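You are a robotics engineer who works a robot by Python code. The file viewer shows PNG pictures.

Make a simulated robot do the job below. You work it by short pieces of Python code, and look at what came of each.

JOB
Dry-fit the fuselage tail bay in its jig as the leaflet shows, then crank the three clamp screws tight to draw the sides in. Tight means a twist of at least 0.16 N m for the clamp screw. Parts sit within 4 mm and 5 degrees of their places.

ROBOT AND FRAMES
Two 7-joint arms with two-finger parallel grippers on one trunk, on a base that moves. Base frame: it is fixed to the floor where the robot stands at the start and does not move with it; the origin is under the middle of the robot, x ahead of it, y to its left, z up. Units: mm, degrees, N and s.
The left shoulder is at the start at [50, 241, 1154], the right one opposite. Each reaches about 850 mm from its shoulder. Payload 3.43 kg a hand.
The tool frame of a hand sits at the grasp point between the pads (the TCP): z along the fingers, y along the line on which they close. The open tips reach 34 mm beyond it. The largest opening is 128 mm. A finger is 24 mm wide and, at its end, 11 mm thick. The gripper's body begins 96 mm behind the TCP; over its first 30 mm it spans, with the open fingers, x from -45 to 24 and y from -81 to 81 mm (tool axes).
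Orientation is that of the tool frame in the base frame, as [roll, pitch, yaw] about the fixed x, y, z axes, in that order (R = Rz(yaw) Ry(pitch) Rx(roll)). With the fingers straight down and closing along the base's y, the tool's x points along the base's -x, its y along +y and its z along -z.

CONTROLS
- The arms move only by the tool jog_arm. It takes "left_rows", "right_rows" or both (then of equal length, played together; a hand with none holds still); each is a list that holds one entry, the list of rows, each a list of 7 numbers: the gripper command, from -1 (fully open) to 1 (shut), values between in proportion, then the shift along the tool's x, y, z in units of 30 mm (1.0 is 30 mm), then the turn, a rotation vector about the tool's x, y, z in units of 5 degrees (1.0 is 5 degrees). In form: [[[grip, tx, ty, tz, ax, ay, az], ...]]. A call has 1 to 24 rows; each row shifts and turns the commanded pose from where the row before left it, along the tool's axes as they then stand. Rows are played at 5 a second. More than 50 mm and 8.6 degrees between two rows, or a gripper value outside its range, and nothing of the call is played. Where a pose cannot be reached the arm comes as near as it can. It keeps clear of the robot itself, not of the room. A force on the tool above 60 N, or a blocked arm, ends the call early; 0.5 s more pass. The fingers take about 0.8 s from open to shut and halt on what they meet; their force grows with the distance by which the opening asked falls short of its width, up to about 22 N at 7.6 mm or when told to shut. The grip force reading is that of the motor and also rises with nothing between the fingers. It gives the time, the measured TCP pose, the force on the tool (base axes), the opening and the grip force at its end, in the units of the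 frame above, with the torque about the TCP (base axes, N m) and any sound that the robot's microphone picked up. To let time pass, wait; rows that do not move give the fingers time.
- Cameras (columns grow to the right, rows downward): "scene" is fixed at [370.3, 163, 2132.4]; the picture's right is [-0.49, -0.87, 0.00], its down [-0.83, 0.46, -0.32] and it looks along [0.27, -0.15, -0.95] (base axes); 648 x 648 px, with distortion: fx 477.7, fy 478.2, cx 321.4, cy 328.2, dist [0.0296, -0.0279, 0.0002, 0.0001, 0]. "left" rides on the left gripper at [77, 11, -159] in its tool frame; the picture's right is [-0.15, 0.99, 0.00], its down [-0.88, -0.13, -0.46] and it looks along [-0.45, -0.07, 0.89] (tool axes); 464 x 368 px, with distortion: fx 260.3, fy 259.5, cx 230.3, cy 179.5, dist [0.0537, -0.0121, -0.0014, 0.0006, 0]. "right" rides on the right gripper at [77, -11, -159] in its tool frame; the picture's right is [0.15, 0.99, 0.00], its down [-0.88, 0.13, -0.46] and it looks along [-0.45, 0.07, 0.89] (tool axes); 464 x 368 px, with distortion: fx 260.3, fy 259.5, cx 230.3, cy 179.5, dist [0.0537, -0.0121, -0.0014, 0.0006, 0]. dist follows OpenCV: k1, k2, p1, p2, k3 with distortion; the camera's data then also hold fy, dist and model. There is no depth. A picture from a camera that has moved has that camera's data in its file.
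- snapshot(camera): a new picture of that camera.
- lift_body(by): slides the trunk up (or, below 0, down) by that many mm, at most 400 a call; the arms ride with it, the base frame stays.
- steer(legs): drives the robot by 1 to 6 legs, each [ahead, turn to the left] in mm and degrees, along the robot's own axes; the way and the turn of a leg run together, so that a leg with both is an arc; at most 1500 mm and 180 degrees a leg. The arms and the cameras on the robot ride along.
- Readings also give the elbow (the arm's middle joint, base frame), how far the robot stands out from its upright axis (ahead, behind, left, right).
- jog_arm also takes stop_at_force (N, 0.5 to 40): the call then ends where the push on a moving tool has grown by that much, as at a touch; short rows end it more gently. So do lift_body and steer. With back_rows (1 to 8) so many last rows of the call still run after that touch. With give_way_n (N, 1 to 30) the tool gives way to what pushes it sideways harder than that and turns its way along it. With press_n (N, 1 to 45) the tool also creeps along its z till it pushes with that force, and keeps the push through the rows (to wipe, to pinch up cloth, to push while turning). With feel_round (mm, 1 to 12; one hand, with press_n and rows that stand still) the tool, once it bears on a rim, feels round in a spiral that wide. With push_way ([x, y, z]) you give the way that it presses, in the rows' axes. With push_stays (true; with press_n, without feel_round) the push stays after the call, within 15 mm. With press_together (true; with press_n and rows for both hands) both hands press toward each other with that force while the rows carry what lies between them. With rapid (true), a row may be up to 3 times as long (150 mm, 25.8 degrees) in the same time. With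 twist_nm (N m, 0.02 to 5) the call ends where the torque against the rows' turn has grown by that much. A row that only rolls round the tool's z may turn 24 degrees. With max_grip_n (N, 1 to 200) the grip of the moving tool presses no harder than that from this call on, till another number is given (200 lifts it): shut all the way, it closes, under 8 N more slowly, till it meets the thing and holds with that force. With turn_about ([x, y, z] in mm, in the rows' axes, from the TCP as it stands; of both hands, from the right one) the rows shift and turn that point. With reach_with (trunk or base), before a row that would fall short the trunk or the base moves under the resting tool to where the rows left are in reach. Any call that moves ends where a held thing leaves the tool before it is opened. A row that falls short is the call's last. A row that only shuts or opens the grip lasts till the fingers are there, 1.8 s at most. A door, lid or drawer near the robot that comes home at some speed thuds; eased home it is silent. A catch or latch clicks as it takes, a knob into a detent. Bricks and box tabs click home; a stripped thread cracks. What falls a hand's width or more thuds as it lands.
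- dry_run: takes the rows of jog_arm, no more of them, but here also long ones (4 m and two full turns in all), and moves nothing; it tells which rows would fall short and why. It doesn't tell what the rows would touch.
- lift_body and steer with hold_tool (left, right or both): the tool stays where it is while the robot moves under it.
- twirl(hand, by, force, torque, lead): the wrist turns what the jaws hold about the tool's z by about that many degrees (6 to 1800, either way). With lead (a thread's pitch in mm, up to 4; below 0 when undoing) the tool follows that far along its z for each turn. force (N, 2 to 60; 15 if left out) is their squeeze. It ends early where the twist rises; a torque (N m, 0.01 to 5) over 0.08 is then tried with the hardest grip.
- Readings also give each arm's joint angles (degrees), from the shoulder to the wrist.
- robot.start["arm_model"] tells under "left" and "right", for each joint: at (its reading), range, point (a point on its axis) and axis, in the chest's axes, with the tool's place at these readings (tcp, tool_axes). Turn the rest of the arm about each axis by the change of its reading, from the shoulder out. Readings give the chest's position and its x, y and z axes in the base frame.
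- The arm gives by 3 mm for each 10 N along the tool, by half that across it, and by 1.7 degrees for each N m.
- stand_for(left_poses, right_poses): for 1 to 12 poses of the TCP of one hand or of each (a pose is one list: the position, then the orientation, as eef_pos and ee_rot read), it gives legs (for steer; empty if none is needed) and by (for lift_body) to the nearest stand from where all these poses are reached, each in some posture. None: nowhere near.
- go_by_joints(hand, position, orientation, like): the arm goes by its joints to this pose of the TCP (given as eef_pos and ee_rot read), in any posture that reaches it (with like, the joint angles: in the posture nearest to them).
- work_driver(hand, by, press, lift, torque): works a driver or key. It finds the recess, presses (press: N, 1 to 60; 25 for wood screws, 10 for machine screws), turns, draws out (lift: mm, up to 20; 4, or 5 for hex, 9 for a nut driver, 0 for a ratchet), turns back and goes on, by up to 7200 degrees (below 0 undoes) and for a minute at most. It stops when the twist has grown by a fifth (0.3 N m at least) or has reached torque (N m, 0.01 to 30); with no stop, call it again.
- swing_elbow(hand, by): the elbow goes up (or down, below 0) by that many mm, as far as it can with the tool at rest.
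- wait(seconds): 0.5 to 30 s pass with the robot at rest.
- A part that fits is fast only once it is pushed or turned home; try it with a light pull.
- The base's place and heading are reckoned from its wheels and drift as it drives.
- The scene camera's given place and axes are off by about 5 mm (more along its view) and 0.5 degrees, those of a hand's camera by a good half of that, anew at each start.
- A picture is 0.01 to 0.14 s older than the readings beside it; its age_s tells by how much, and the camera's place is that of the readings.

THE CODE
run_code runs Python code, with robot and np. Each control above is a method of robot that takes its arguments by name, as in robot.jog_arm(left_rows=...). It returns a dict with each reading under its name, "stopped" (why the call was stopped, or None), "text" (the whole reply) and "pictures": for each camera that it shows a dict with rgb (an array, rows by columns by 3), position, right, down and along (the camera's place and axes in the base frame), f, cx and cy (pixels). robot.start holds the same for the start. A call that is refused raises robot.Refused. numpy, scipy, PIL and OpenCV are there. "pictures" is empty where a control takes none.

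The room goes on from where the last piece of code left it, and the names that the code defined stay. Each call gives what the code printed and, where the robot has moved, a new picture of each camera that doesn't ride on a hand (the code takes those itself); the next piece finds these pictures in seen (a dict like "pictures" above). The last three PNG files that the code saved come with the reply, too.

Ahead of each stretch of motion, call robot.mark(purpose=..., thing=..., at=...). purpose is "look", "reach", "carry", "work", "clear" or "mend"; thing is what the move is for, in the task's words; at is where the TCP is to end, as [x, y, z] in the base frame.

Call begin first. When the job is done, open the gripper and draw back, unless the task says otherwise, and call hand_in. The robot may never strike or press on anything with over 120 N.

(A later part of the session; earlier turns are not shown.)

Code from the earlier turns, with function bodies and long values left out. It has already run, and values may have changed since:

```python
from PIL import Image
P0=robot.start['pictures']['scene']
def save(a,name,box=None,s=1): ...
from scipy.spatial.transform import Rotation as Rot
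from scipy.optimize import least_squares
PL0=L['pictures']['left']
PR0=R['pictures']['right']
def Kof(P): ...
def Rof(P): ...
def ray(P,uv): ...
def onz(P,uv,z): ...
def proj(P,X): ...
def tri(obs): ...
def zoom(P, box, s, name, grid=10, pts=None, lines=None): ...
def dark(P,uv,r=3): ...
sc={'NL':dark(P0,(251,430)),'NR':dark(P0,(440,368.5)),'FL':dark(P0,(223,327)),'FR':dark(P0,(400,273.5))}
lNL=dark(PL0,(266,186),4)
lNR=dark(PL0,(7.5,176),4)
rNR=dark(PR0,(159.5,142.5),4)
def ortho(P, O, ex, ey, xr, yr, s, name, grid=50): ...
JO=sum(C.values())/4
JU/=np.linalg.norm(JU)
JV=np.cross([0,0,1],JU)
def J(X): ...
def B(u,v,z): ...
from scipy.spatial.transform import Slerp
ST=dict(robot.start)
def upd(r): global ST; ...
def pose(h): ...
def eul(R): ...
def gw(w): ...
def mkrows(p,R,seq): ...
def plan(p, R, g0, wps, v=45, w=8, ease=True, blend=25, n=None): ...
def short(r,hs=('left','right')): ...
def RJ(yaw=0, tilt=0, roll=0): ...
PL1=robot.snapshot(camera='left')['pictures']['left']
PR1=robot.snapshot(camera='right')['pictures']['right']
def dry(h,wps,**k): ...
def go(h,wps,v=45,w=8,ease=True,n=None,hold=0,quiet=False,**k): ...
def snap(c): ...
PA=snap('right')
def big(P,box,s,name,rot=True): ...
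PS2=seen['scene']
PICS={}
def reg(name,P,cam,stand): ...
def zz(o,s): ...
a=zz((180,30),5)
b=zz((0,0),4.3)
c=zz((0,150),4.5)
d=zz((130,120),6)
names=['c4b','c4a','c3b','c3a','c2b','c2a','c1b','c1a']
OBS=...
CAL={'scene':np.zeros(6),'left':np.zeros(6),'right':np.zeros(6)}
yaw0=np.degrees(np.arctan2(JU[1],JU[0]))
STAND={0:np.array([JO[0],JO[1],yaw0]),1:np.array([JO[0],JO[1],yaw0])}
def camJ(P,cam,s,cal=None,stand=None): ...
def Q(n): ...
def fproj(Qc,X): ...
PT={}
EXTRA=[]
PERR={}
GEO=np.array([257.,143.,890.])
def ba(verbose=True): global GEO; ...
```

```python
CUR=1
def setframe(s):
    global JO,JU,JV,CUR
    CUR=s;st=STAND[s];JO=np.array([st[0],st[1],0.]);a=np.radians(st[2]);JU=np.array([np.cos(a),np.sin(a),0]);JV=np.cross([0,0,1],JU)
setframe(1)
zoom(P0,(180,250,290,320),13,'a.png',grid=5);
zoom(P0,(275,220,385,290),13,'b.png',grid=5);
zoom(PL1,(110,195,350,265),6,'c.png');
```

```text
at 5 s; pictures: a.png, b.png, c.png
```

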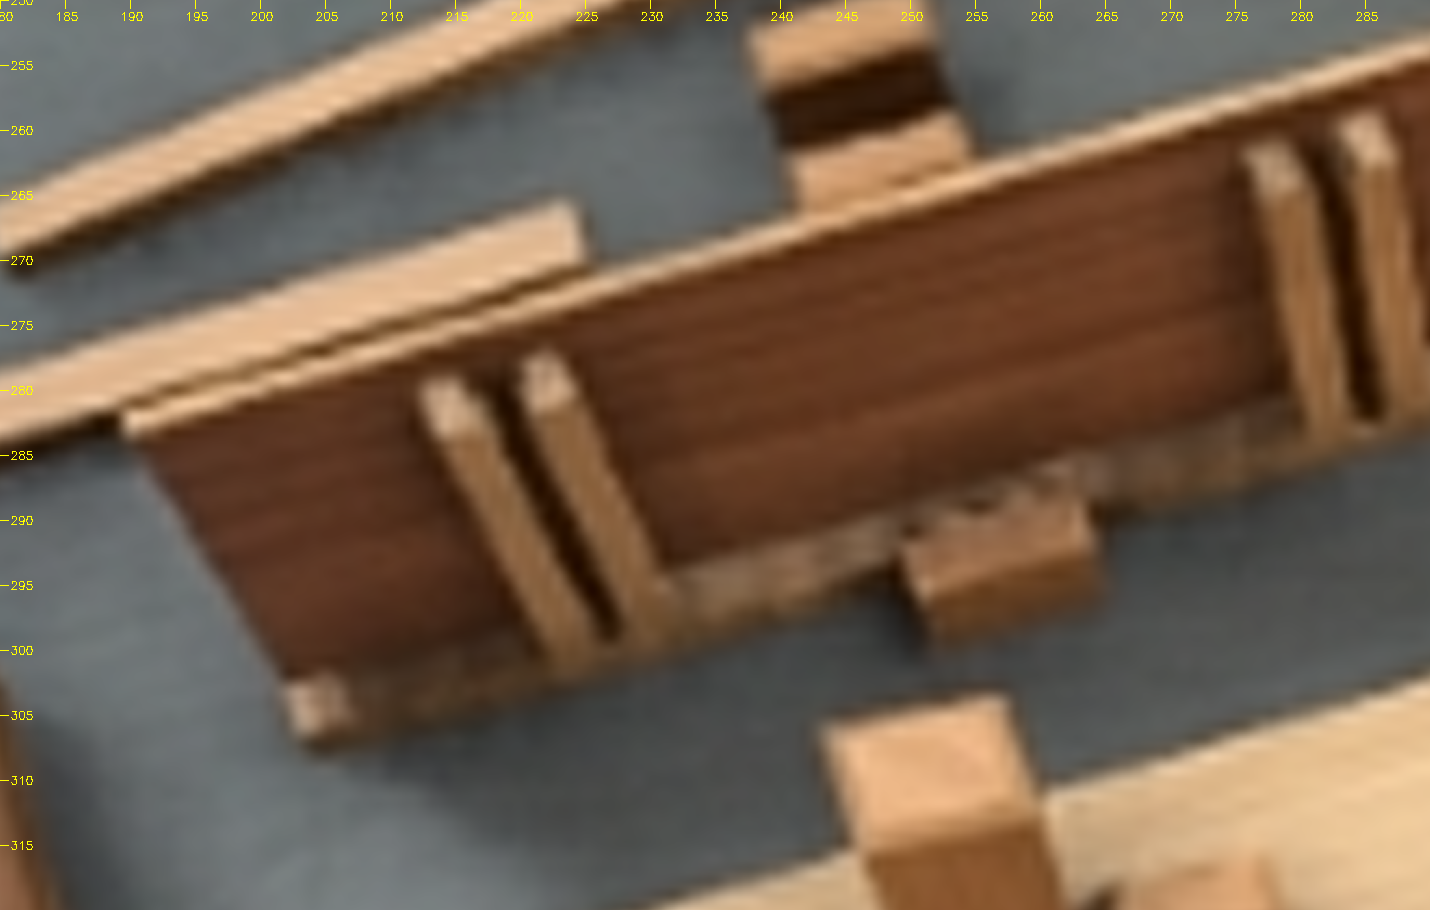

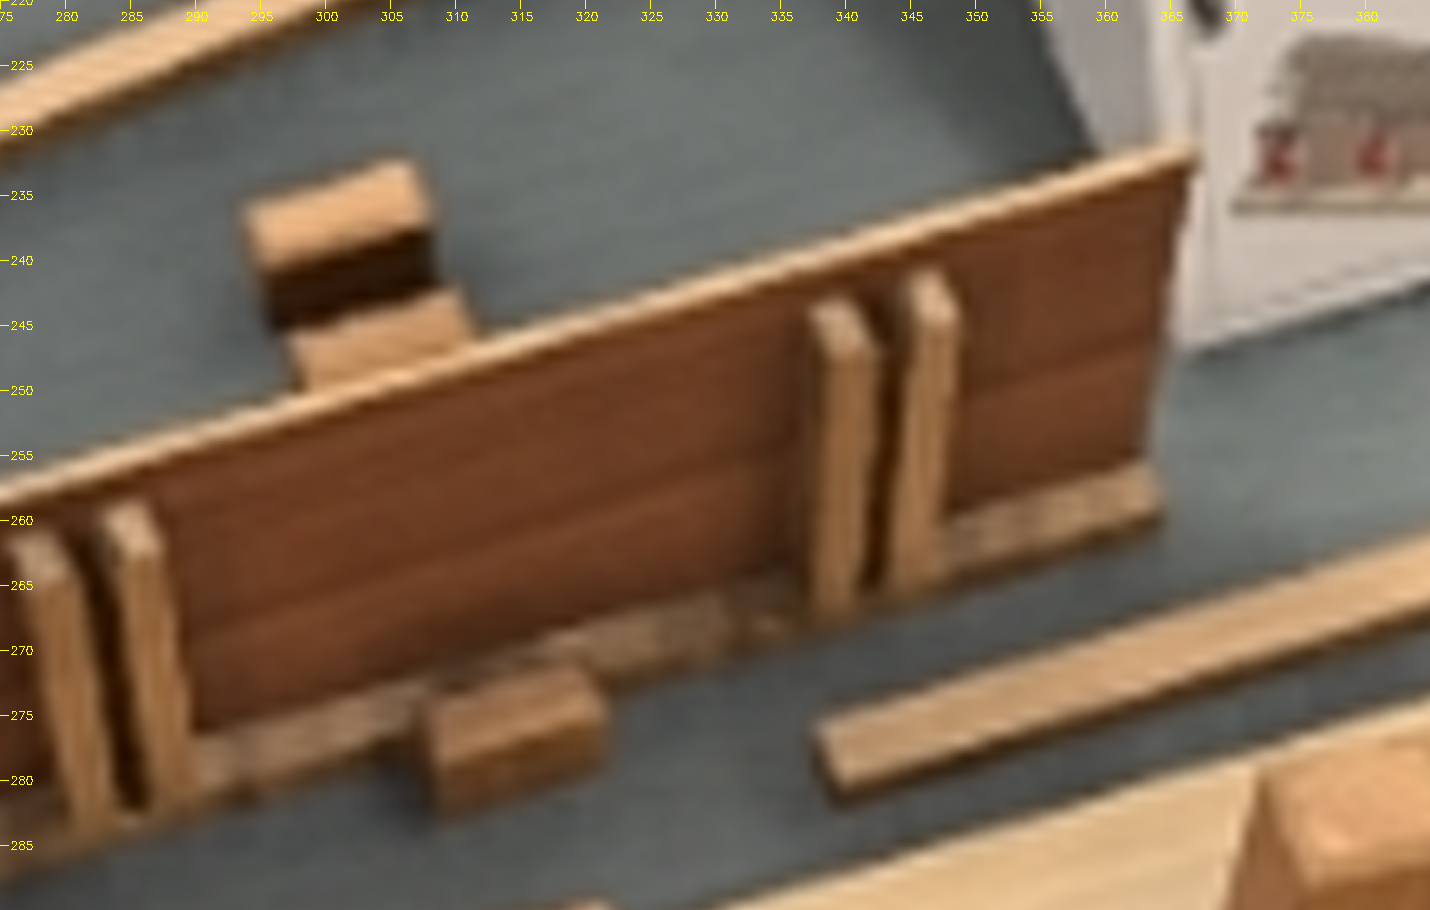

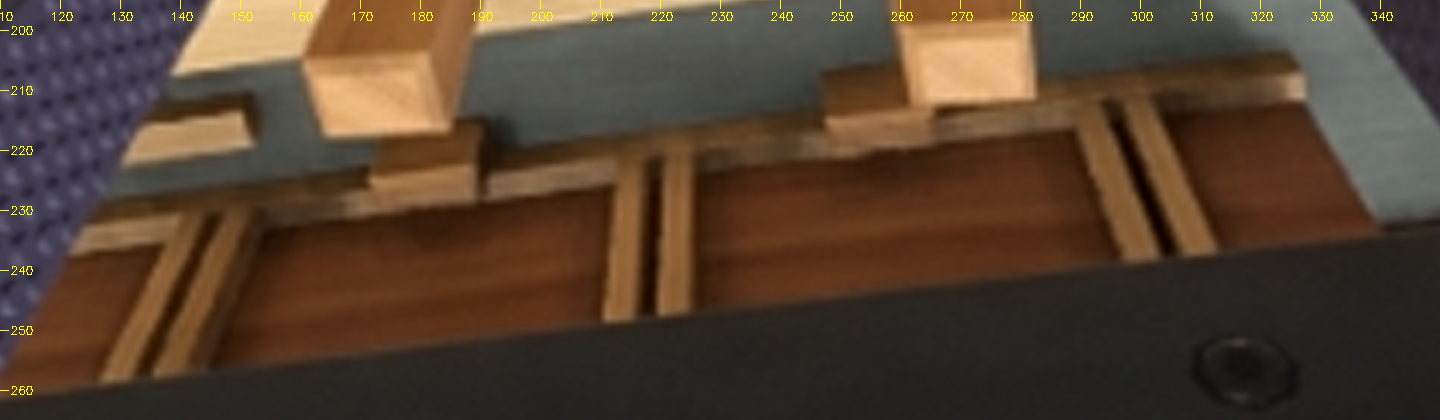

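```python
def T(**k): return tri([(Q(n),np.array(v,float)) for n,v in k.items()])
def onplane(P,uv,p0,n):
    o,d=ray(P,uv);return o+d*((np.array(p0)-o)@n)/(d@np.array(n))
def onv(P,uv,v): return onplane(P,uv,[0,v,0],np.array([0,1.,0]))
def onu(P,uv,u): return onplane(P,uv,[u,0,0],np.array([1.,0,0]))
print(T(S0=(203,306.7),L1=(327.3,207.3)),T(S0=(201.7,302.6),L1=(327.5,211.3)))
print(T(S0=(364.5,259.3),R1=(221,216.2)),T(S0=(363.3,255.7),R1=(221,220)))
for v in (228,232,236): print(v,onv(Q('S0'),(189.5,282.6),v),onv(Q('S0'),(366.8,231.9),v))
for uv in [(214.3,281.3),(222,279.3),(278,263),(285.2,261),(339.5,245),(346.7,243)]: print(onv(Q('S0'),uv,224))
for n,z in (('S0',875),('L1',875),('R1',875)):
    ortho(Q(n),[0,0,z],[1,0,0],[0,1,0],(-280,280),(-165,165),2.6,{'S0':'a','L1':'b','R1':'c'}[n]+'.png',grid=20)
```

```text
(array([-300.19,  221.66,  876.52]), [array([ 0., -0.]), array([ 0., -0.])]) (array([-301.97,  236.66,  871.48]), [array([-0.1,  0.2]), array([-0.2,  0.2])])
(array([182.05, 224.1 , 871.82]), [array([ 0.2, -0.5]), array([ 0.4, -0.5])]) (array([181.17, 233.73, 875.82]), [array([ 0.1, -0.3]), array([ 0.2, -0.3])])
228 [-297.72  228.   1025.25] [ 175.45  228.   1022.02]
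232 [-298.85  232.   1017.54] [ 177.63  232.   1014.28]
236 [-299.98  236.   1009.82] [ 179.82  236.   1006.54]
[-239.93  224.   1002.16]
[-219.87  224.   1000.92]
[ -69.77  224.   1001.23]
[ -50.23  224.   1000.72]
[  99.46  224.   1001.74]
[ 119.59  224.   1001.17]
at 5 s; pictures: a.png, b.png, c.png
```

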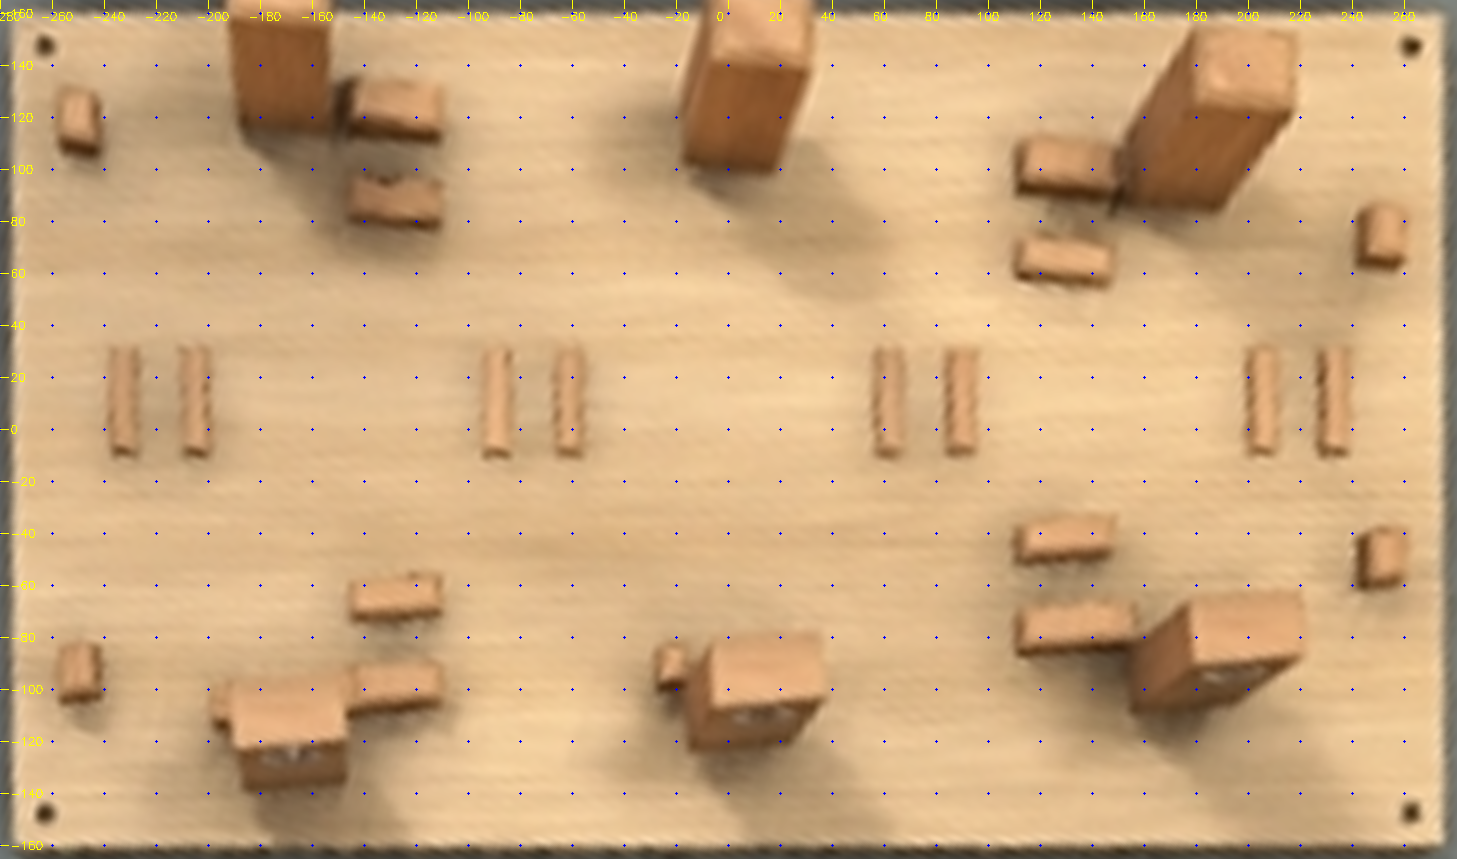

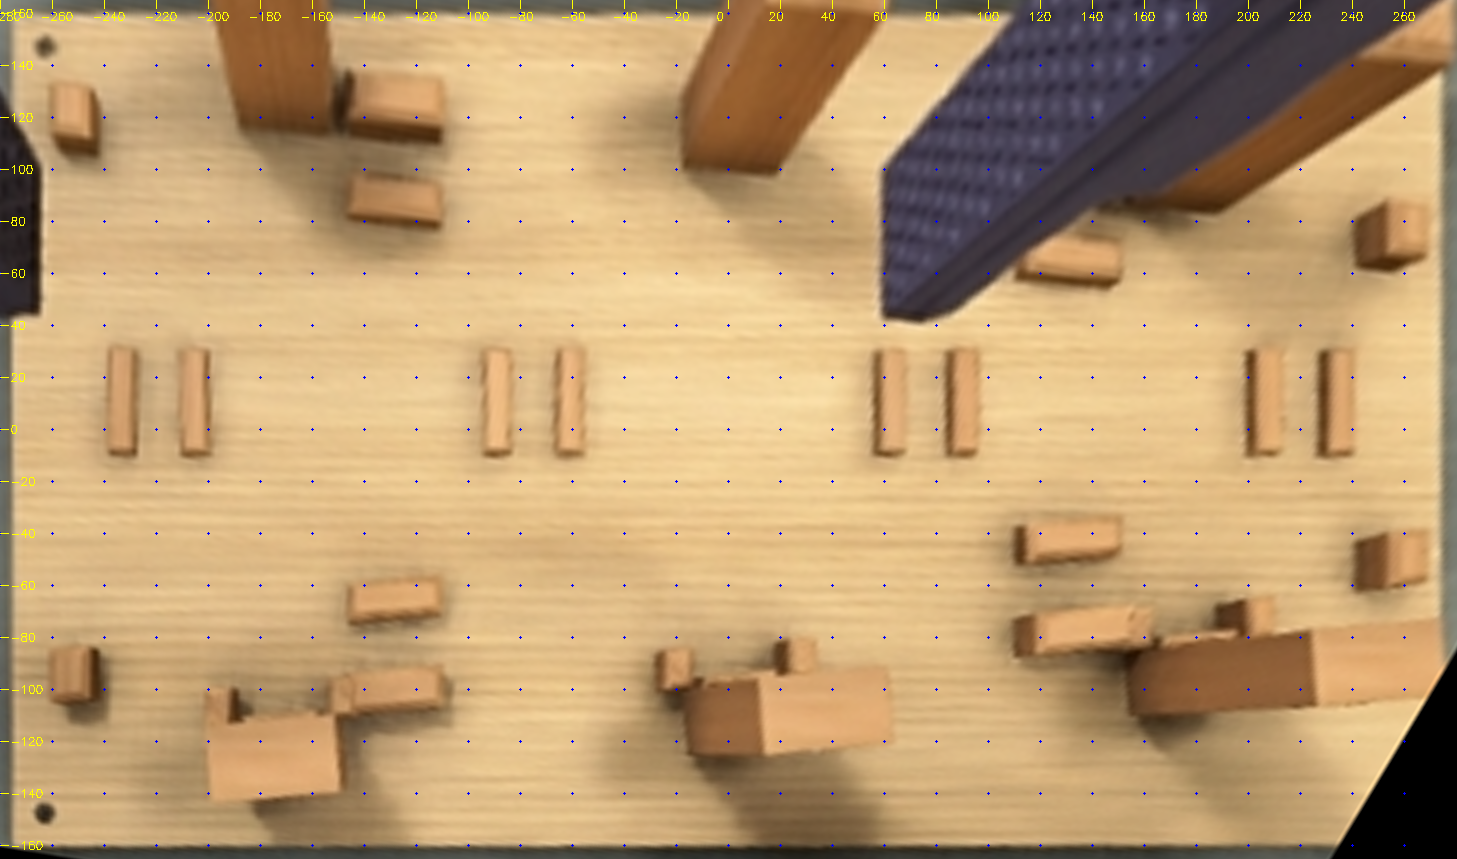

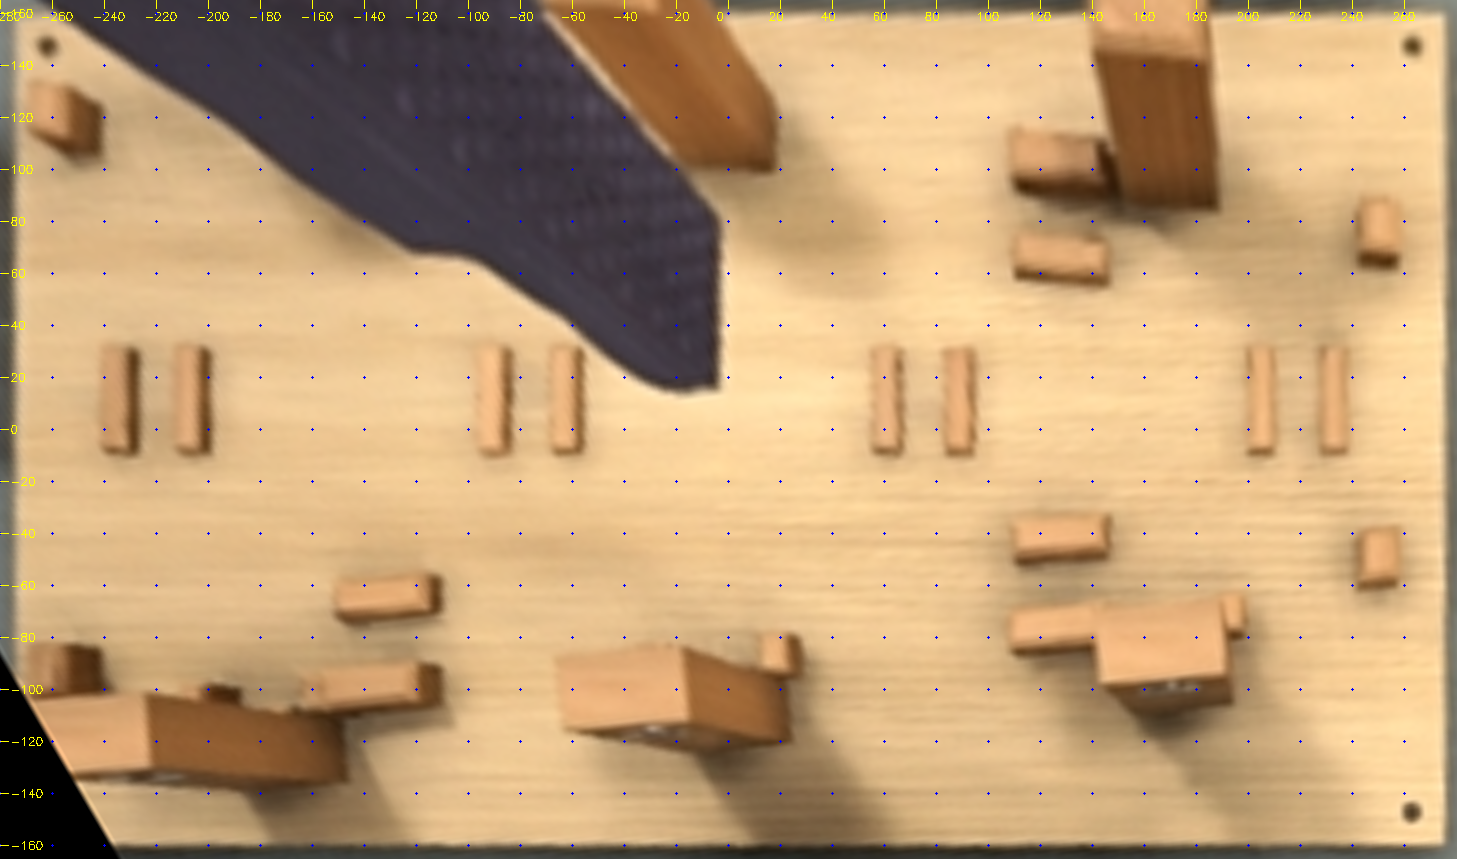

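```python
zoom(PS2,(290,400,480,600),6,'a.png');
ZT=862.
for uv in [(300,466),(380,441.5),(545,382)]: print('edge',onz(Q('S2'),uv,ZT))
AM=robot.start['arm_model']
def fk(h,q,full=False):
    m=AM[h];Rm=np.eye(3);t=np.zeros(3);pts=[]
    for i in range(7):
        p=np.array(m['point'][i]);a=np.array(m['axis'][i]);a=a/np.linalg.norm(a)
        pts.append(Rm@p+t)
        Ri=Rot.from_rotvec(a*np.radians(q[i]-m['at'][i])).as_matrix()
        t=t+Rm@(p-Ri@p);Rm=Rm@Ri
    P=Rm@np.array(m['tcp'])+t;Ro=Rm@np.array(m['tool_axes']).T
    return (P,Ro,pts) if full else (P,Ro)
for h in ('left','right'):
    P,Ro=fk(h,ST[h+'_joint angles']);CA=np.array(ST['chest axes']);print(np.array(ST['chest position'])+CA.T@P,ST[h+'_eef_pos'],eul(Rot.from_matrix(CA.T@Ro)))
q=np.array(AM['left']['at']);
for e in (2,10,20,30,40):
    q[3]=e;_,_,pts=fk('left',q,True);print(e,np.linalg.norm(pts[5]-pts[1]))
print(robot.stand_for(left_poses=[list(B(-60,232,1008))+eul(RJ(90))]))
print(robot.stand_for(left_poses=[list(B(-60,232,1008))+eul(RJ(-90))]))
print(robot.stand_for(left_poses=[list(B(-100,388,897))+eul(RJ(-90))]))
print(robot.stand_for(left_poses=[list(B(-500,370,897))+eul(RJ(-90))]))
```

```text
edge [-168.91 -271.19  862.  ]
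edge [  45.63 -277.08  862.  ]
edge [ 520.14 -266.45  862.  ]
[ 655.62   95.81 1199.87] [655.8, 95.5, 1199.9] [-179.9852704026696, -0.019933330155940326, 168.97462355059608]
[ 835.26 -463.87 1077.22] [835.6, -463.2, 1077.4] [-179.78759508770247, 43.776216735486905, 168.88054316277655]
2 610.5976645350946
10 611.1573031778145
20 607.6719169223561
30 599.5630333741875
40 586.8924178349832
{'stopped': None, 'text': 'legs: [[0.0, -90.0], [-75.0, 0.0]]\nby: -100.0', 'legs': [[0.0, -90.0], [-75.0, 0.0]], 'by': -100.0, 'pictures': {}}
{'stopped': None, 'text': 'legs: [[0.0, -90.0], [-75.0, 0.0]]\nby: -100.0', 'legs': [[0.0, -90.0], [-75.0, 0.0]], 'by': -100.0, 'pictures': {}}
{'stopped': None, 'text': 'legs: [[1050.0, 0.0]]\nby: 0.0', 'legs': [[1050.0, 0.0]], 'by': 0.0, 'pictures': {}}
{'stopped': None, 'text': 'legs: [[1050.0, 0.0]]\nby: 0.0', 'legs': [[1050.0, 0.0]], 'by': 0.0, 'pictures': {}}
at 5 s; pictures: scene, a.png
```

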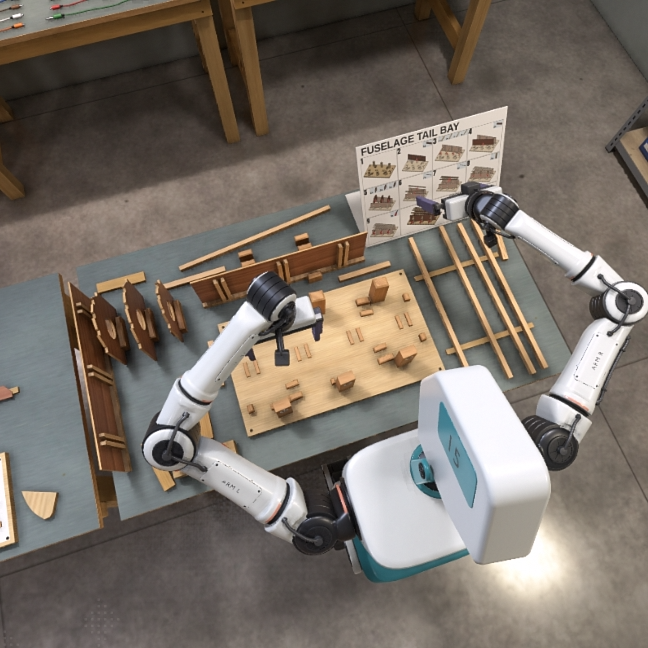

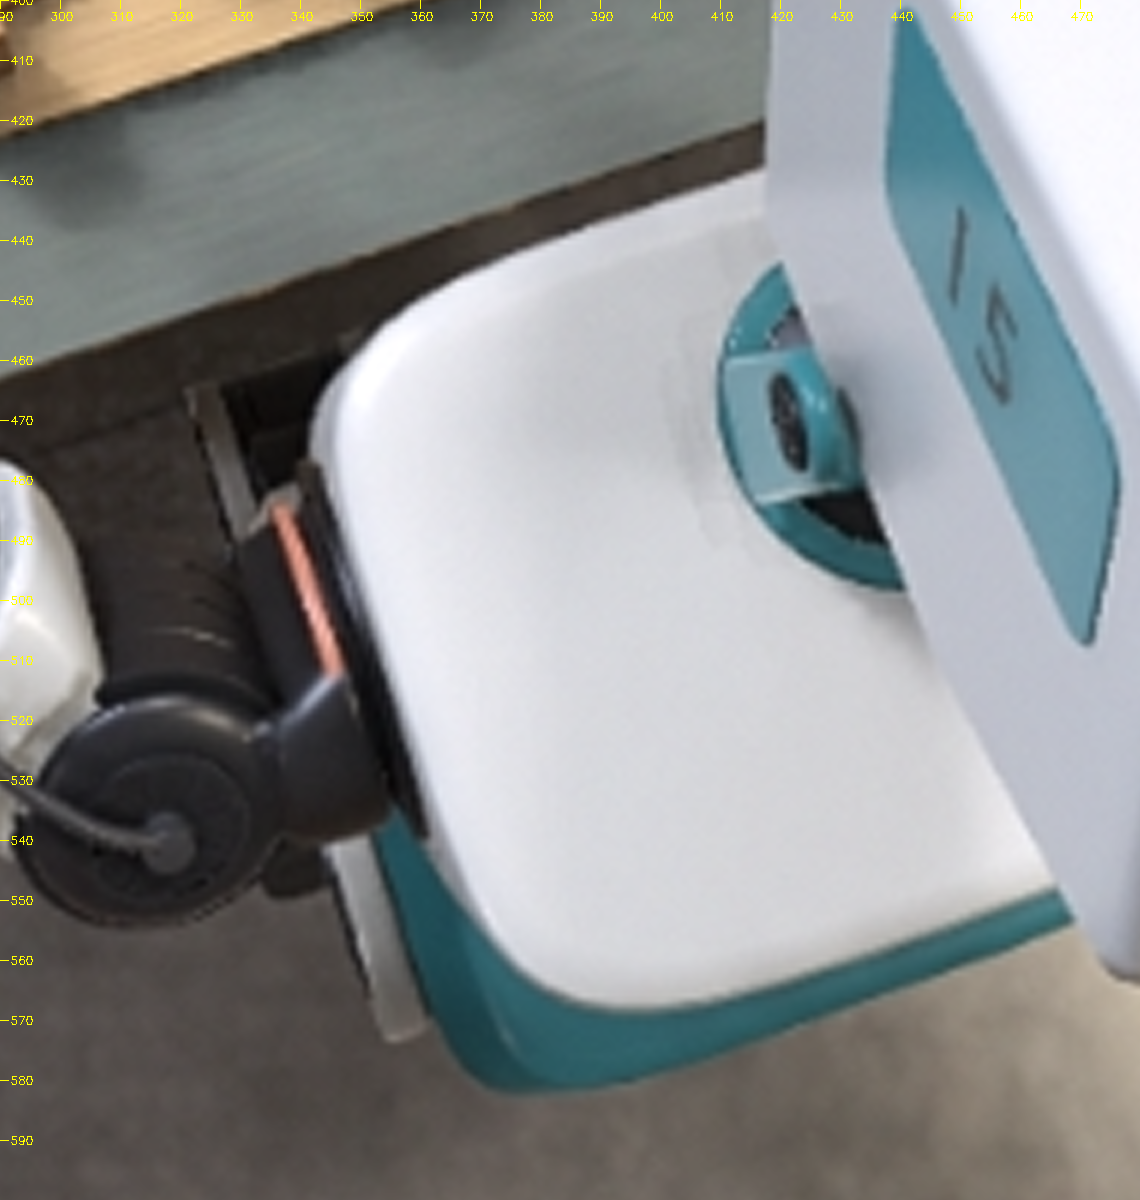

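```python
def RB():  # robot pose in J
    x,y,hd=ST['robot x, y, heading'];p=J([x,y,0]);return p[0],p[1],hd-STAND[CUR][2]
print(RB())
u0,v0,h0=RB()
for z in (1240,1000,860):
    print(z,[ (onz(Q('S2'),uv,z)-[u0,v0,0])[:2] for uv in [(405,431),(372,443),(355,453),(343,468),(352,510),(375,557),(400,568),(372,581),(356,573),(322,465)]])
def dryrel(h,rel,yaw,z):
    # rel: (ahead,left) of the shoulder ; yaw relative to default
    x,y,hd=ST['robot x, y, heading'];Rz=Rot.from_euler('z',hd,degrees=True)
    tgt=np.array([x,y,0])+Rz.apply([50+rel[0],241+rel[1],z]);Rt=Rz*Rot.from_euler('z',yaw,degrees=True)*Rot.from_euler('xyz',[180,0,180],degrees=True)
    p,R=pose(h);mid=np.array([x,y,0])+Rz.apply([50+300,241+300,max(z,1100)])
    Rm=Slerp([0,1],Rot.concatenate([R,Rt]))(0.5)
    seq=plan(p,R,-1,[(mid,Rm),(tgt,Rt)],n=12,ease=False)
    return robot.dry_run(**{h+'_rows':[mkrows(p,R,seq)]})['text']
for rel,z in [((-236,460),1010),((-176,322),1020),((-176,322),1140),((42,238),905),((402,378),895),((20,210),1060),((0,587),895),((-100,570),895),((-260,284),1010)]:
    for yaw in (0,90,170,-90):
        print(rel,z,yaw,dryrel('left',rel,yaw,z)[:230].replace('\n',' | '))
```

```text
ow 6: joint 1, 6 at its end (1 is at the shoulder); short by 54.0 mm and 11.0 degrees; another posture of the arm reaches the last pose; with reach_with the robot looks for 
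(-236, 460) 1010 -90 left hand would fall short: row 3, 4, 5, 6, 7, 8, 9, 10, 11, 12 (row 3: joint 6, 7 at its end (1 is at the shoulder); short by 23.0 mm and 3.0 degrees; another posture of the arm reaches the last pose; with reach_with the robot lo
(-176, 322) 1020 0 left hand would fall short: row 6, 7, 8, 9, 10, 11, 12 (row 6: joint 6, 7 at its end (1 is at the shoulder); short by 65.0 mm and 0.0 degrees; another posture of the arm reaches the last pose; with reach_with the robot looks for a
(-176, 322) 1020 90 left hand would fall short: row 6, 7, 8, 9, 10, 11, 12 (row 6: joint 1, 6 at its end (1 is at the shoulder); short by 60.0 mm and 6.0 degrees; another posture of the arm reaches the last pose; with reach_with the robot looks for a
(-176, 322) 1020 170 left hand would fall short: row 7, 8, 9, 10, 11, 12 (row 7: joint 1, 6 at its end (1 is at the shoulder); short by 80.0 mm and 14.0 degrees; another posture of the arm reaches the last pose; with reach_with the robot looks for a p
(-176, 322) 1020 -90 left hand would fall short: row 4, 5, 6, 7, 8, 9, 10, 11, 12 (row 4: joint 6, 7 at its end (1 is at the shoulder); short by 73.0 mm and 9.0 degrees; another posture of the arm reaches the last pose; with reach_with the robot looks
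(-176, 322) 1140 0 left hand would fall short: row 5, 6, 7, 8, 9, 10, 11, 12 (row 5: joint 1, 6, 7 at its end (1 is at the shoulder); short by 13.0 mm and 0.0 degrees; another posture of the arm reaches the last pose; with reach_with the robot looks
(-176, 322) 1140 90 left hand would fall short: row 6, 7, 8, 9, 10, 11, 12 (row 6: joint 1, 3, 6 at its end (1 is at the shoulder); short by 67.0 mm and 6.0 degrees; another posture of the arm reaches the last pose; with reach_with the robot looks fo
(-176, 322) 1140 170 left hand would fall short: row 6, 7, 8, 9, 10, 11, 12 (row 6: joint 1, 6 at its end (1 is at the shoulder); short by 10.0 mm and 2.0 degrees; another posture of the arm reaches the last pose; with reach_with the robot looks for a
(-176, 322) 1140 -90 left hand would fall short: row 3, 4, 5, 6, 7, 8, 9, 10, 11, 12 (row 3: joint 6, 7 at its end (1 is at the shoulder); short by 9.0 mm and 1.0 degrees; another posture of the arm reaches the last pose; with reach_with the robot loo
(42, 238) 905 0 left hand would fall short: row 7, 8, 9, 10, 11, 12 (row 7: joint 1, 6, 7 at its end (1 is at the shoulder); short by 36.0 mm and 0.0 degrees; another posture of the arm reaches the last pose; with reach_with the robot looks for a
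(42, 238) 905 90 left hand would fall short: row 7, 8, 9, 10, 11, 12 (row 7: joint 1, 6 at its end (1 is at the shoulder); short by 36.0 mm and 6.0 degrees; another posture of the arm reaches the last pose; with reach_with the robot looks for a pl
(42, 238) 905 170 left hand would fall short: row 7, 8, 9, 10, 11, 12 (row 7: joint 1, 6 at its end (1 is at the shoulder); short by 49.0 mm and 12.0 degrees; another posture of the arm reaches the last pose; with reach_with the robot looks for a p
(42, 238) 905 -90 left hand would fall short: row 4, 5, 6, 7, 8, 9, 10, 11, 12 (row 4: joint 6, 7 at its end (1 is at the shoulder); short by 22.0 mm and 3.0 degrees; another posture of the arm reaches the last pose; with reach_with the robot looks
(402, 378) 895 0 left hand would fall short: row 8, 9, 10, 11, 12 (row 8: joint 6, 7 at its end (1 is at the shoulder); short by 48.0 mm and 0.0 degrees; another posture of the arm reaches the last pose; with reach_with the robot looks for a place
(402, 378) 895 90 every row is in reach
(402, 378) 895 170 every row is in reach
(402, 378) 895 -90 left hand would fall short: row 5, 6, 7, 8, 9, 10, 11, 12 (row 5: joint 6, 7 at its end (1 is at the shoulder); short by 49.0 mm and 6.0 degrees; another posture of the arm reaches the last pose; with reach_with the robot looks fo
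(20, 210) 1060 0 left hand would fall short: row 7, 8, 9, 10, 11, 12 (row 7: joint 1, 6, 7 at its end (1 is at the shoulder); short by 25.0 mm and 0.0 degrees; another posture of the arm reaches the last pose; with reach_with the robot looks for a
(20, 210) 1060 90 left hand would fall short: row 7, 8, 9, 10, 11, 12 (row 7: joint 1, 6 at its end (1 is at the shoulder); short by 25.0 mm and 5.0 degrees; another posture of the arm reaches the last pose; with reach_with the robot looks for a pl
(20, 210) 1060 170 left hand would fall short: row 7, 8, 9, 10, 11, 12 (row 7: joint 1, 6 at its end (1 is at the shoulder); short by 46.0 mm and 13.0 degrees; another posture of the arm reaches the last pose; with reach_with the robot looks for a p
(20, 210) 1060 -90 left hand would fall short: row 4, 5, 6, 7, 8, 9, 10, 11, 12 (row 4: joint 6, 7 at its end (1 is at the shoulder); short by 12.0 mm and 2.0 degrees; another posture of the arm reaches the last pose; with reach_with the robot looks
(0, 587) 895 0 left hand would fall short: row 6, 7, 8, 9, 10, 11, 12 (row 6: joint 1, 6, 7 at its end (1 is at the shoulder); short by 56.0 mm and 0.0 degrees; another posture of the arm reaches the last pose; with reach_with the robot looks fo
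(0, 587) 895 90 left hand would fall short: row 6, 7, 8, 9, 10, 11, 12 (row 6: joint 1, 6 at its end (1 is at the shoulder); short by 54.0 mm and 6.0 degrees; another posture of the arm reaches the last pose; with reach_with the robot looks for a
(0, 587) 895 170 left hand would fall short: row 7, 8, 9, 10, 11, 12 (row 7: joint 1, 6 at its end (1 is at the shoulder); short by 69.0 mm and 12.0 degrees; another posture of the arm reaches the last pose; with reach_with the robot looks for a p
(0, 587) 895 -90 left hand would fall short: row 4, 5, 6, 7, 8, 9, 10, 11, 12 (row 4: joint 6, 7 at its end (1 is at the shoulder); short by 67.0 mm and 8.0 degrees; another posture of the arm reaches the last pose; with reach_with the robot looks
(-100, 570) 895 0 left hand would fall short: row 5, 6, 7, 8, 9, 10, 11, 12 (row 5: joint 1, 6, 7 at its end (1 is at the shoulder); short by 14.0 mm and 0.0 degrees; another posture of the arm reaches the last pose; with reach_with the robot looks
(-100, 570) 895 90 left hand would fall short: row 6, 7, 8, 9, 10, 11, 12 (row 6: joint 1, 6 at its end (1 is at the shoulder); short by 76.0 mm and 6.0 degrees; another posture of the arm reaches the last pose; with reach_with the robot looks for a
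(-100, 570) 895 170 left hand would fall short: row 6, 7, 8, 9, 10, 11, 12 (row 6: joint 1, 6 at its end (1 is at the shoulder); short by 36.0 mm and 8.0 degrees; another posture of the arm reaches the last pose; with reach_with the robot looks for a
(-100, 570) 895 -90 left hand would fall short: row 3, 4, 5, 6, 7, 8, 9, 10, 11, 12 (row 3: joint 6, 7 at its end (1 is at the shoulder); short by 13.0 mm and 2.0 degrees; another posture of the arm reaches the last pose; with reach_with the robot lo
(-260, 284) 1010 0 left hand would fall short: row 5, 6, 7, 8, 9, 10, 11, 12 (row 5: joint 1, 6 at its end (1 is at the shoulder); short by 35.0 mm and 0.0 degrees; another posture of the arm reaches the last pose; with reach_with the robot looks fo
(-260, 284) 1010 90 left hand would fall short: row 5, 6, 7, 8, 9, 10, 11, 12 (row 5: joint 1, 6 at its end (1 is at the shoulder); short by 35.0 mm and 5.0 degrees; another posture of the arm reaches the last pose; with reach_with the robot looks fo
(-260, 284) 1010 170 left hand would fall short: row 6, 7, 8, 9, 10, 11, 12 (row 6: joint 1, 6 at its end (1 is at the shoulder); short by 49.0 mm and 11.0 degrees; another posture of the arm reaches the last pose; with reach_with the robot looks for 
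(-260, 284) 1010 -90 left hand would fall short: row 3, 4, 5, 6, 7, 8, 9, 10, 11, 12 (row 3: joint 6, 7 at its end (1 is at the shoulder); short by 23.0 mm and 3.0 degrees; another posture of the arm reaches the last pose; with reach_with the robot lo
at 5 s; pictures: scene
```

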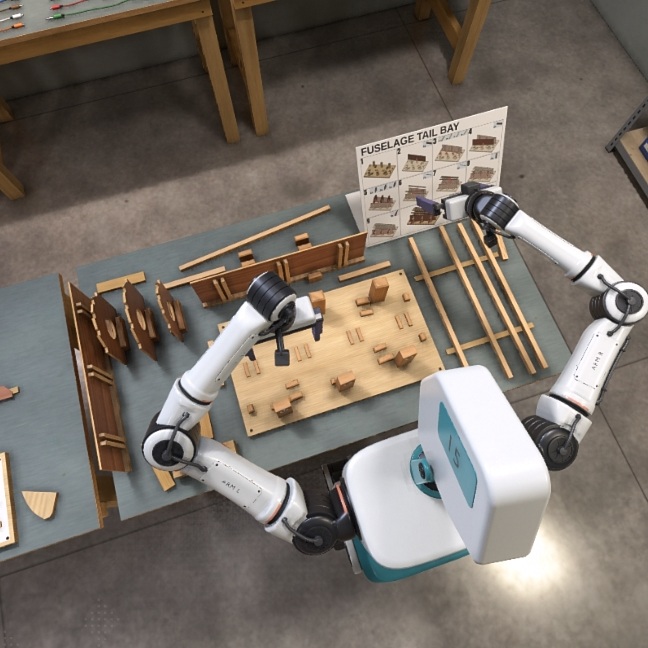

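```python
print(RB())
for z in (1240,1000,860):
    print(z,[ tuple(np.round((onz(Q('S2'),uv,z)-[u0,v0,0])[:2]).astype(int).tolist()) for uv in [(405,431),(372,443),(355,453),(343,468),(352,510),(375,557),(400,568),(372,581),(356,573),(322,465)]])
_AM={h:(np.array(AM[h]['point']),np.array(AM[h]['axis'])/np.linalg.norm(AM[h]['axis'],axis=1)[:,None],np.array(AM[h]['at']),np.array(AM[h]['tcp']),np.array(AM[h]['tool_axes']).T,np.array(AM[h]['range'])) for h in AM}
def rod(a,t):
    K=np.array([[0,-a[2],a[1]],[a[2],0,-a[0]],[-a[1],a[0],0]]);return np.eye(3)+np.sin(t)*K+(1-np.cos(t))*K@K
def fkj(h,q):
    Pn,Ax,at,tcp,TA,_=_AM[h];Rm=np.eye(3);t=np.zeros(3);pts=np.zeros((7,3));ax=np.zeros((7,3))
    for i in range(7):
        pts[i]=Rm@Pn[i]+t;ax[i]=Rm@Ax[i];Ri=rod(Ax[i],np.radians(q[i]-at[i]));t=t+Rm@(Pn[i]-Ri@Pn[i]);Rm=Rm@Ri
    P=Rm@tcp+t;return P,Rm@TA,pts,np.vstack([np.cross(ax,P-pts).T,ax.T*300])
def ik(h,p,Rm,q0,it=60,center=0.0):
    rg=_AM[h][5];q=np.array(q0,float)
    for k in range(it):
        P,Ro,pts,Jm=fkj(h,q);e=np.r_[p-P,Rot.from_matrix(Rm@Ro.T).as_rotvec()*300]
        if np.linalg.norm(e)<0.2 and (center==0 or k>it-5): break
        n=np.linalg.norm(e);e2=e*min(1,80/max(n,1e-9))
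        free=np.ones(7,bool)
        for _ in range(3):
            Jf=Jm*free;Ji=Jf.T@np.linalg.inv(Jf@Jf.T+100*np.eye(6));dq=np.degrees(Ji@e2)
            if center and k<it-10:
                m=np.exp(-(q-rg[:,0])/15)-np.exp(-(rg[:,1]-q)/15);m[3]=0
                dq+=(np.eye(7)-Ji@Jf)@(m*free)*center
            hit=((q+dq>rg[:,1])&(q>=rg[:,1]-1e-6))|((q+dq<rg[:,0])&(q<=rg[:,0]+1e-6))
            if not (hit&free).any(): break
            free&=~hit
        q=np.clip(q+dq*free,rg[:,0],rg[:,1])
    P,Ro,pts,Jm=fkj(h,q);e=np.r_[p-P,Rot.from_matrix(Rm@Ro.T).as_rotvec()*300]
    return q,np.linalg.norm(e),pts
def sols(h,p,Rm,n=25,seed=0):
    rg=_AM[h][5];rs=np.random.RandomState(seed);out=[]
    for i in range(n):
        q,e,pts=ik(h,p,Rm,rg[:,0]+(rg[:,1]-rg[:,0])*(0.1+0.8*rs.rand(7)),it=70,center=15)
        if e<1:
            m=np.minimum(q-rg[:,0],rg[:,1]-q);m[3]=max(m[3],(rg[3,1]-q[3]) if q[3]<60 else m[3])
            if not any(np.abs(q-o[1]).max()<30 for o in out): out.append((m.min(),q,pts[3]))
    return sorted(out,key=lambda o:-o[0])
Rd=lambda yaw:(Rot.from_euler('z',yaw,degrees=True)*Rot.from_euler('xyz',[180,0,180],degrees=True)).as_matrix()
import time;t0=time.time()
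for rel,z in [((-176,322),1020),((42,238),905),((100,230),1060),((0,570),895),((100,560),895),((-200,284),1010),((200,430),1010),((350,210),1100),((350,120),1010)]:
  for cz in (1154,1225):
    print(rel,z,cz)
    for m,q,el in sols('left',np.array([50+rel[0],241+rel[1],z-cz]),Rd(90),n=14)[:3]: print('    %.0f'%m,q.round(),el.round())
print(time.time()-t0)
```

```text
(np.float64(69.93193170788278), np.float64(-441.6005604714548), np.float64(89.5103979548875))
1240 [(-29, 148), (-93, 147), (-128, 140), (-157, 122), (-165, 51), (-152, -30), (-118, -58), (-169, -62), (-191, -43), (-191, 138)]
1000 [(19, 162), (-63, 160), (-107, 151), (-144, 128), (-154, 39), (-138, -64), (-95, -100), (-160, -105), (-187, -81), (-187, 149)]
860 [(47, 170), (-45, 167), (-95, 157), (-136, 132), (-147, 31), (-129, -85), (-81, -125), (-154, -130), (-184, -103), (-185, 156)]
(-176, 322) 1020 1154
    30 [ 131.   54.   51.  110. -112.  -85.  -82.] [168. 502. 121.]
    29 [130.  55.  52. 110.  68.  86.  98.] [168. 504. 116.]
    16 [ -39.  130. -131.  110.   62.   78.  101.] [160. 487. 155.]
(-176, 322) 1020 1225
    31 [120.  60.  68. 113.  78.  80.  95.] [168. 518.  77.]
    31 [ 122.   59.   67.  113. -103.  -79.  -85.] [167. 517.  82.]
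    20 [ -37.  127. -122.  113. -113.  -66.  -81.] [145. 499. 145.]
(42, 238) 905 1154
    3 [110.  14.  97. 141. -94. -68. -63.] [329. 333. 100.]
    2 [ -62.   29.   82.  141. -101.  113. -100.] [-179.  410. -125.]
    2 [ -62.   29.   82.  141.   79. -113.   80.] [-179.  410. -125.]
(42, 238) 905 1225
    6 [ -8. 138. -77. 138.  71.  -1. 119.] [ 84. 462. 216.]
    6 [ -57.   22.   67.  138.   62. -106.   73.] [-180.  375. -160.]
    6 [ -57.   22.   67.  138. -117.  106. -107.] [-181.  376. -158.]
(100, 230) 1060 1154
    13 [ 114.   -5.   70.  131. -122.  -90.  -40.] [331. 231. 133.]
    11 [ 70. 136. -50. 131. 118. -99.  93.] [-145.  468.   84.]
    11 [ 70. 136. -50. 131. -62.  99. -87.] [-145.  467.   85.]
(100, 230) 1060 1225
    7 [ 75. 136. -67. 137. 107. -90.  93.] [-151.  470.   64.]
    7 [ 74. 136. -67. 137. -73.  90. -87.] [-151.  470.   64.]
    7 [ 112.   -4.   83.  137. -111.  -79.  -43.] [336. 240. 120.]
(0, 570) 895 1154
    34 [ 101.   66.   95.   50. -103.  -81.  -25.] [156. 533.  18.]
    24 [ -40.  113.  -86.   50. -140.  -68.  -16.] [116. 535.  76.]
    15 [  68.  113.  -95.   50.  -66.   77. -157.] [-48. 533.  38.]
(0, 570) 895 1225
    33 [ 77.  67. 114.  46. -95. -78. -24.] [149. 534. -32.]
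    17 [ -45.  105.  -73.   46. -147.  -60.  -13.] [ 98. 546.  39.]
    12 [ -46.   62.   72.   46. -119.   92. -160.] [-39. 524. -94.]
(100, 560) 895 1154
    41 [ 39. 106. -75.  50. 123. -73.  31.] [ 13. 545.  54.]
    33 [  96.   56.   98.   50. -102.  -82.  -15.] [208. 508.  15.]
    23 [  34.  106.  -73.   50.  -54.   72. -149.] [ 17. 544.  59.]
(100, 560) 895 1225
    34 [ 76.  56. 107.  47. -88. -81. -14.] [201. 509. -44.]
    34 [ 38.  99. -85.  46. 130. -64.  28.] [ 33. 550.  24.]
    24 [ -36.   70.   52.   46. -112.   89. -148.] [  5. 538. -82.]
(-200, 284) 1010 1154
    28 [ 132.   59.   47.  116. -110.  -85.  -92.] [150. 514. 110.]
    26 [127.  61.  50. 116.  72.  89.  87.] [150. 520.  92.]
    12 [ -41.  125. -135.  116.   66.   80.   91.] [147. 504. 135.]
(-200, 284) 1010 1225
    26 [ 122.   64.   65.  118. -100.  -80.  -94.] [146. 528.  71.]
    21 [ -37.  122. -126.  118. -107.  -68.  -91.] [131. 513. 126.]
    21 [ -37.  122. -126.  118.   73.   68.   89.] [131. 513. 126.]
(200, 430) 1010 1154
    32 [ 116.   22.   91.   83. -115.  -83.  -13.] [302. 376. 122.]
    29 [ 33. 118. -46.  83. 114. -84.  64.] [-11. 523. 117.]
    27 [  28.  120.  -46.   83.  -62.   81. -118.] [ -5. 517. 132.]
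(200, 430) 1010 1225
    37 [ 107.   23.   97.   86. -107.  -78.  -17.] [315. 383.  78.]
    32 [ 34. 115. -56.  86. 113. -73.  65.] [ -3. 530. 101.]
    31 [  59.  109.  -67.   86.  -79.   84. -112.] [-19. 540.  51.]
(350, 210) 1100 1154
    24 [-11. 123.  17.  94. -58.  91. -78.] [103. 498. 167.]
    23 [-12. 122.  18.  94. 122. -92. 103.] [104. 501. 162.]
    14 [ 145.   -9.  125.   94.   34.   74. -148.] [235. 208. 247.]
(350, 210) 1100 1225
    30 [-15. 117.  15. 100. 115. -84. 106.] [107. 515. 136.]
    29 [-15. 118.  14. 100. -64.  83. -75.] [107. 513. 138.]
    16 [ 142.   -7.  130.  100.   37.   63. -150.] [253. 220. 234.]
(350, 120) 1010 1154
    26 [-26. 121.  28. 110. -65.  79. -58.] [140. 503. 141.]
    18 [ 118.   72. -106.  110.  -78.   97.  -52.] [155. 529.  50.]
    15 [ 109.   72.  -95.  110.  100. -100.  129.] [158. 530.  35.]
(350, 120) 1010 1225
    27 [-35. 120.  25. 113. -72.  69. -55.] [157. 506. 123.]
    27 [-35. 120.  25. 113. 108. -69. 125.] [157. 506. 123.]
    26 [ 105.   74. -103.  113.  -86.   89.  -51.] [154. 533.  23.]
30.80392622947693
at 5 s; pictures: none, as the robot has not moved
```

```python
ims=[ortho(Q('S0'),[0,0,875],[1,0,0],[0,1,0],(520,640),(70,230),5,None,grid=10),ortho(Q('R1'),[0,0,875],[1,0,0],[0,1,0],(520,640),(70,230),5,None,grid=10)]
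Image.fromarray(np.hstack(ims)).save('a.png')
ims=[ortho(Q(n),[0,0,875],[1,0,0],[0,1,0],(70,270),(160,220),6,None,grid=10) for n in('S0','R1')]+[ortho(Q('S0'),[0,0,875],[1,0,0],[0,1,0],(-405,-205),(290,350),6,None,grid=10)]
Image.fromarray(np.vstack(ims)).save('b.png')
ims=[ortho(Q(n),[0,0,875],[1,0,0],[0,1,0],(-345,-265),(-30,140),6,None,grid=10) for n in('S0','R1','L1')]
Image.fromarray(np.hstack(ims)).save('c.png')
```

```text
at 5 s; pictures: a.png, b.png, c.png
```

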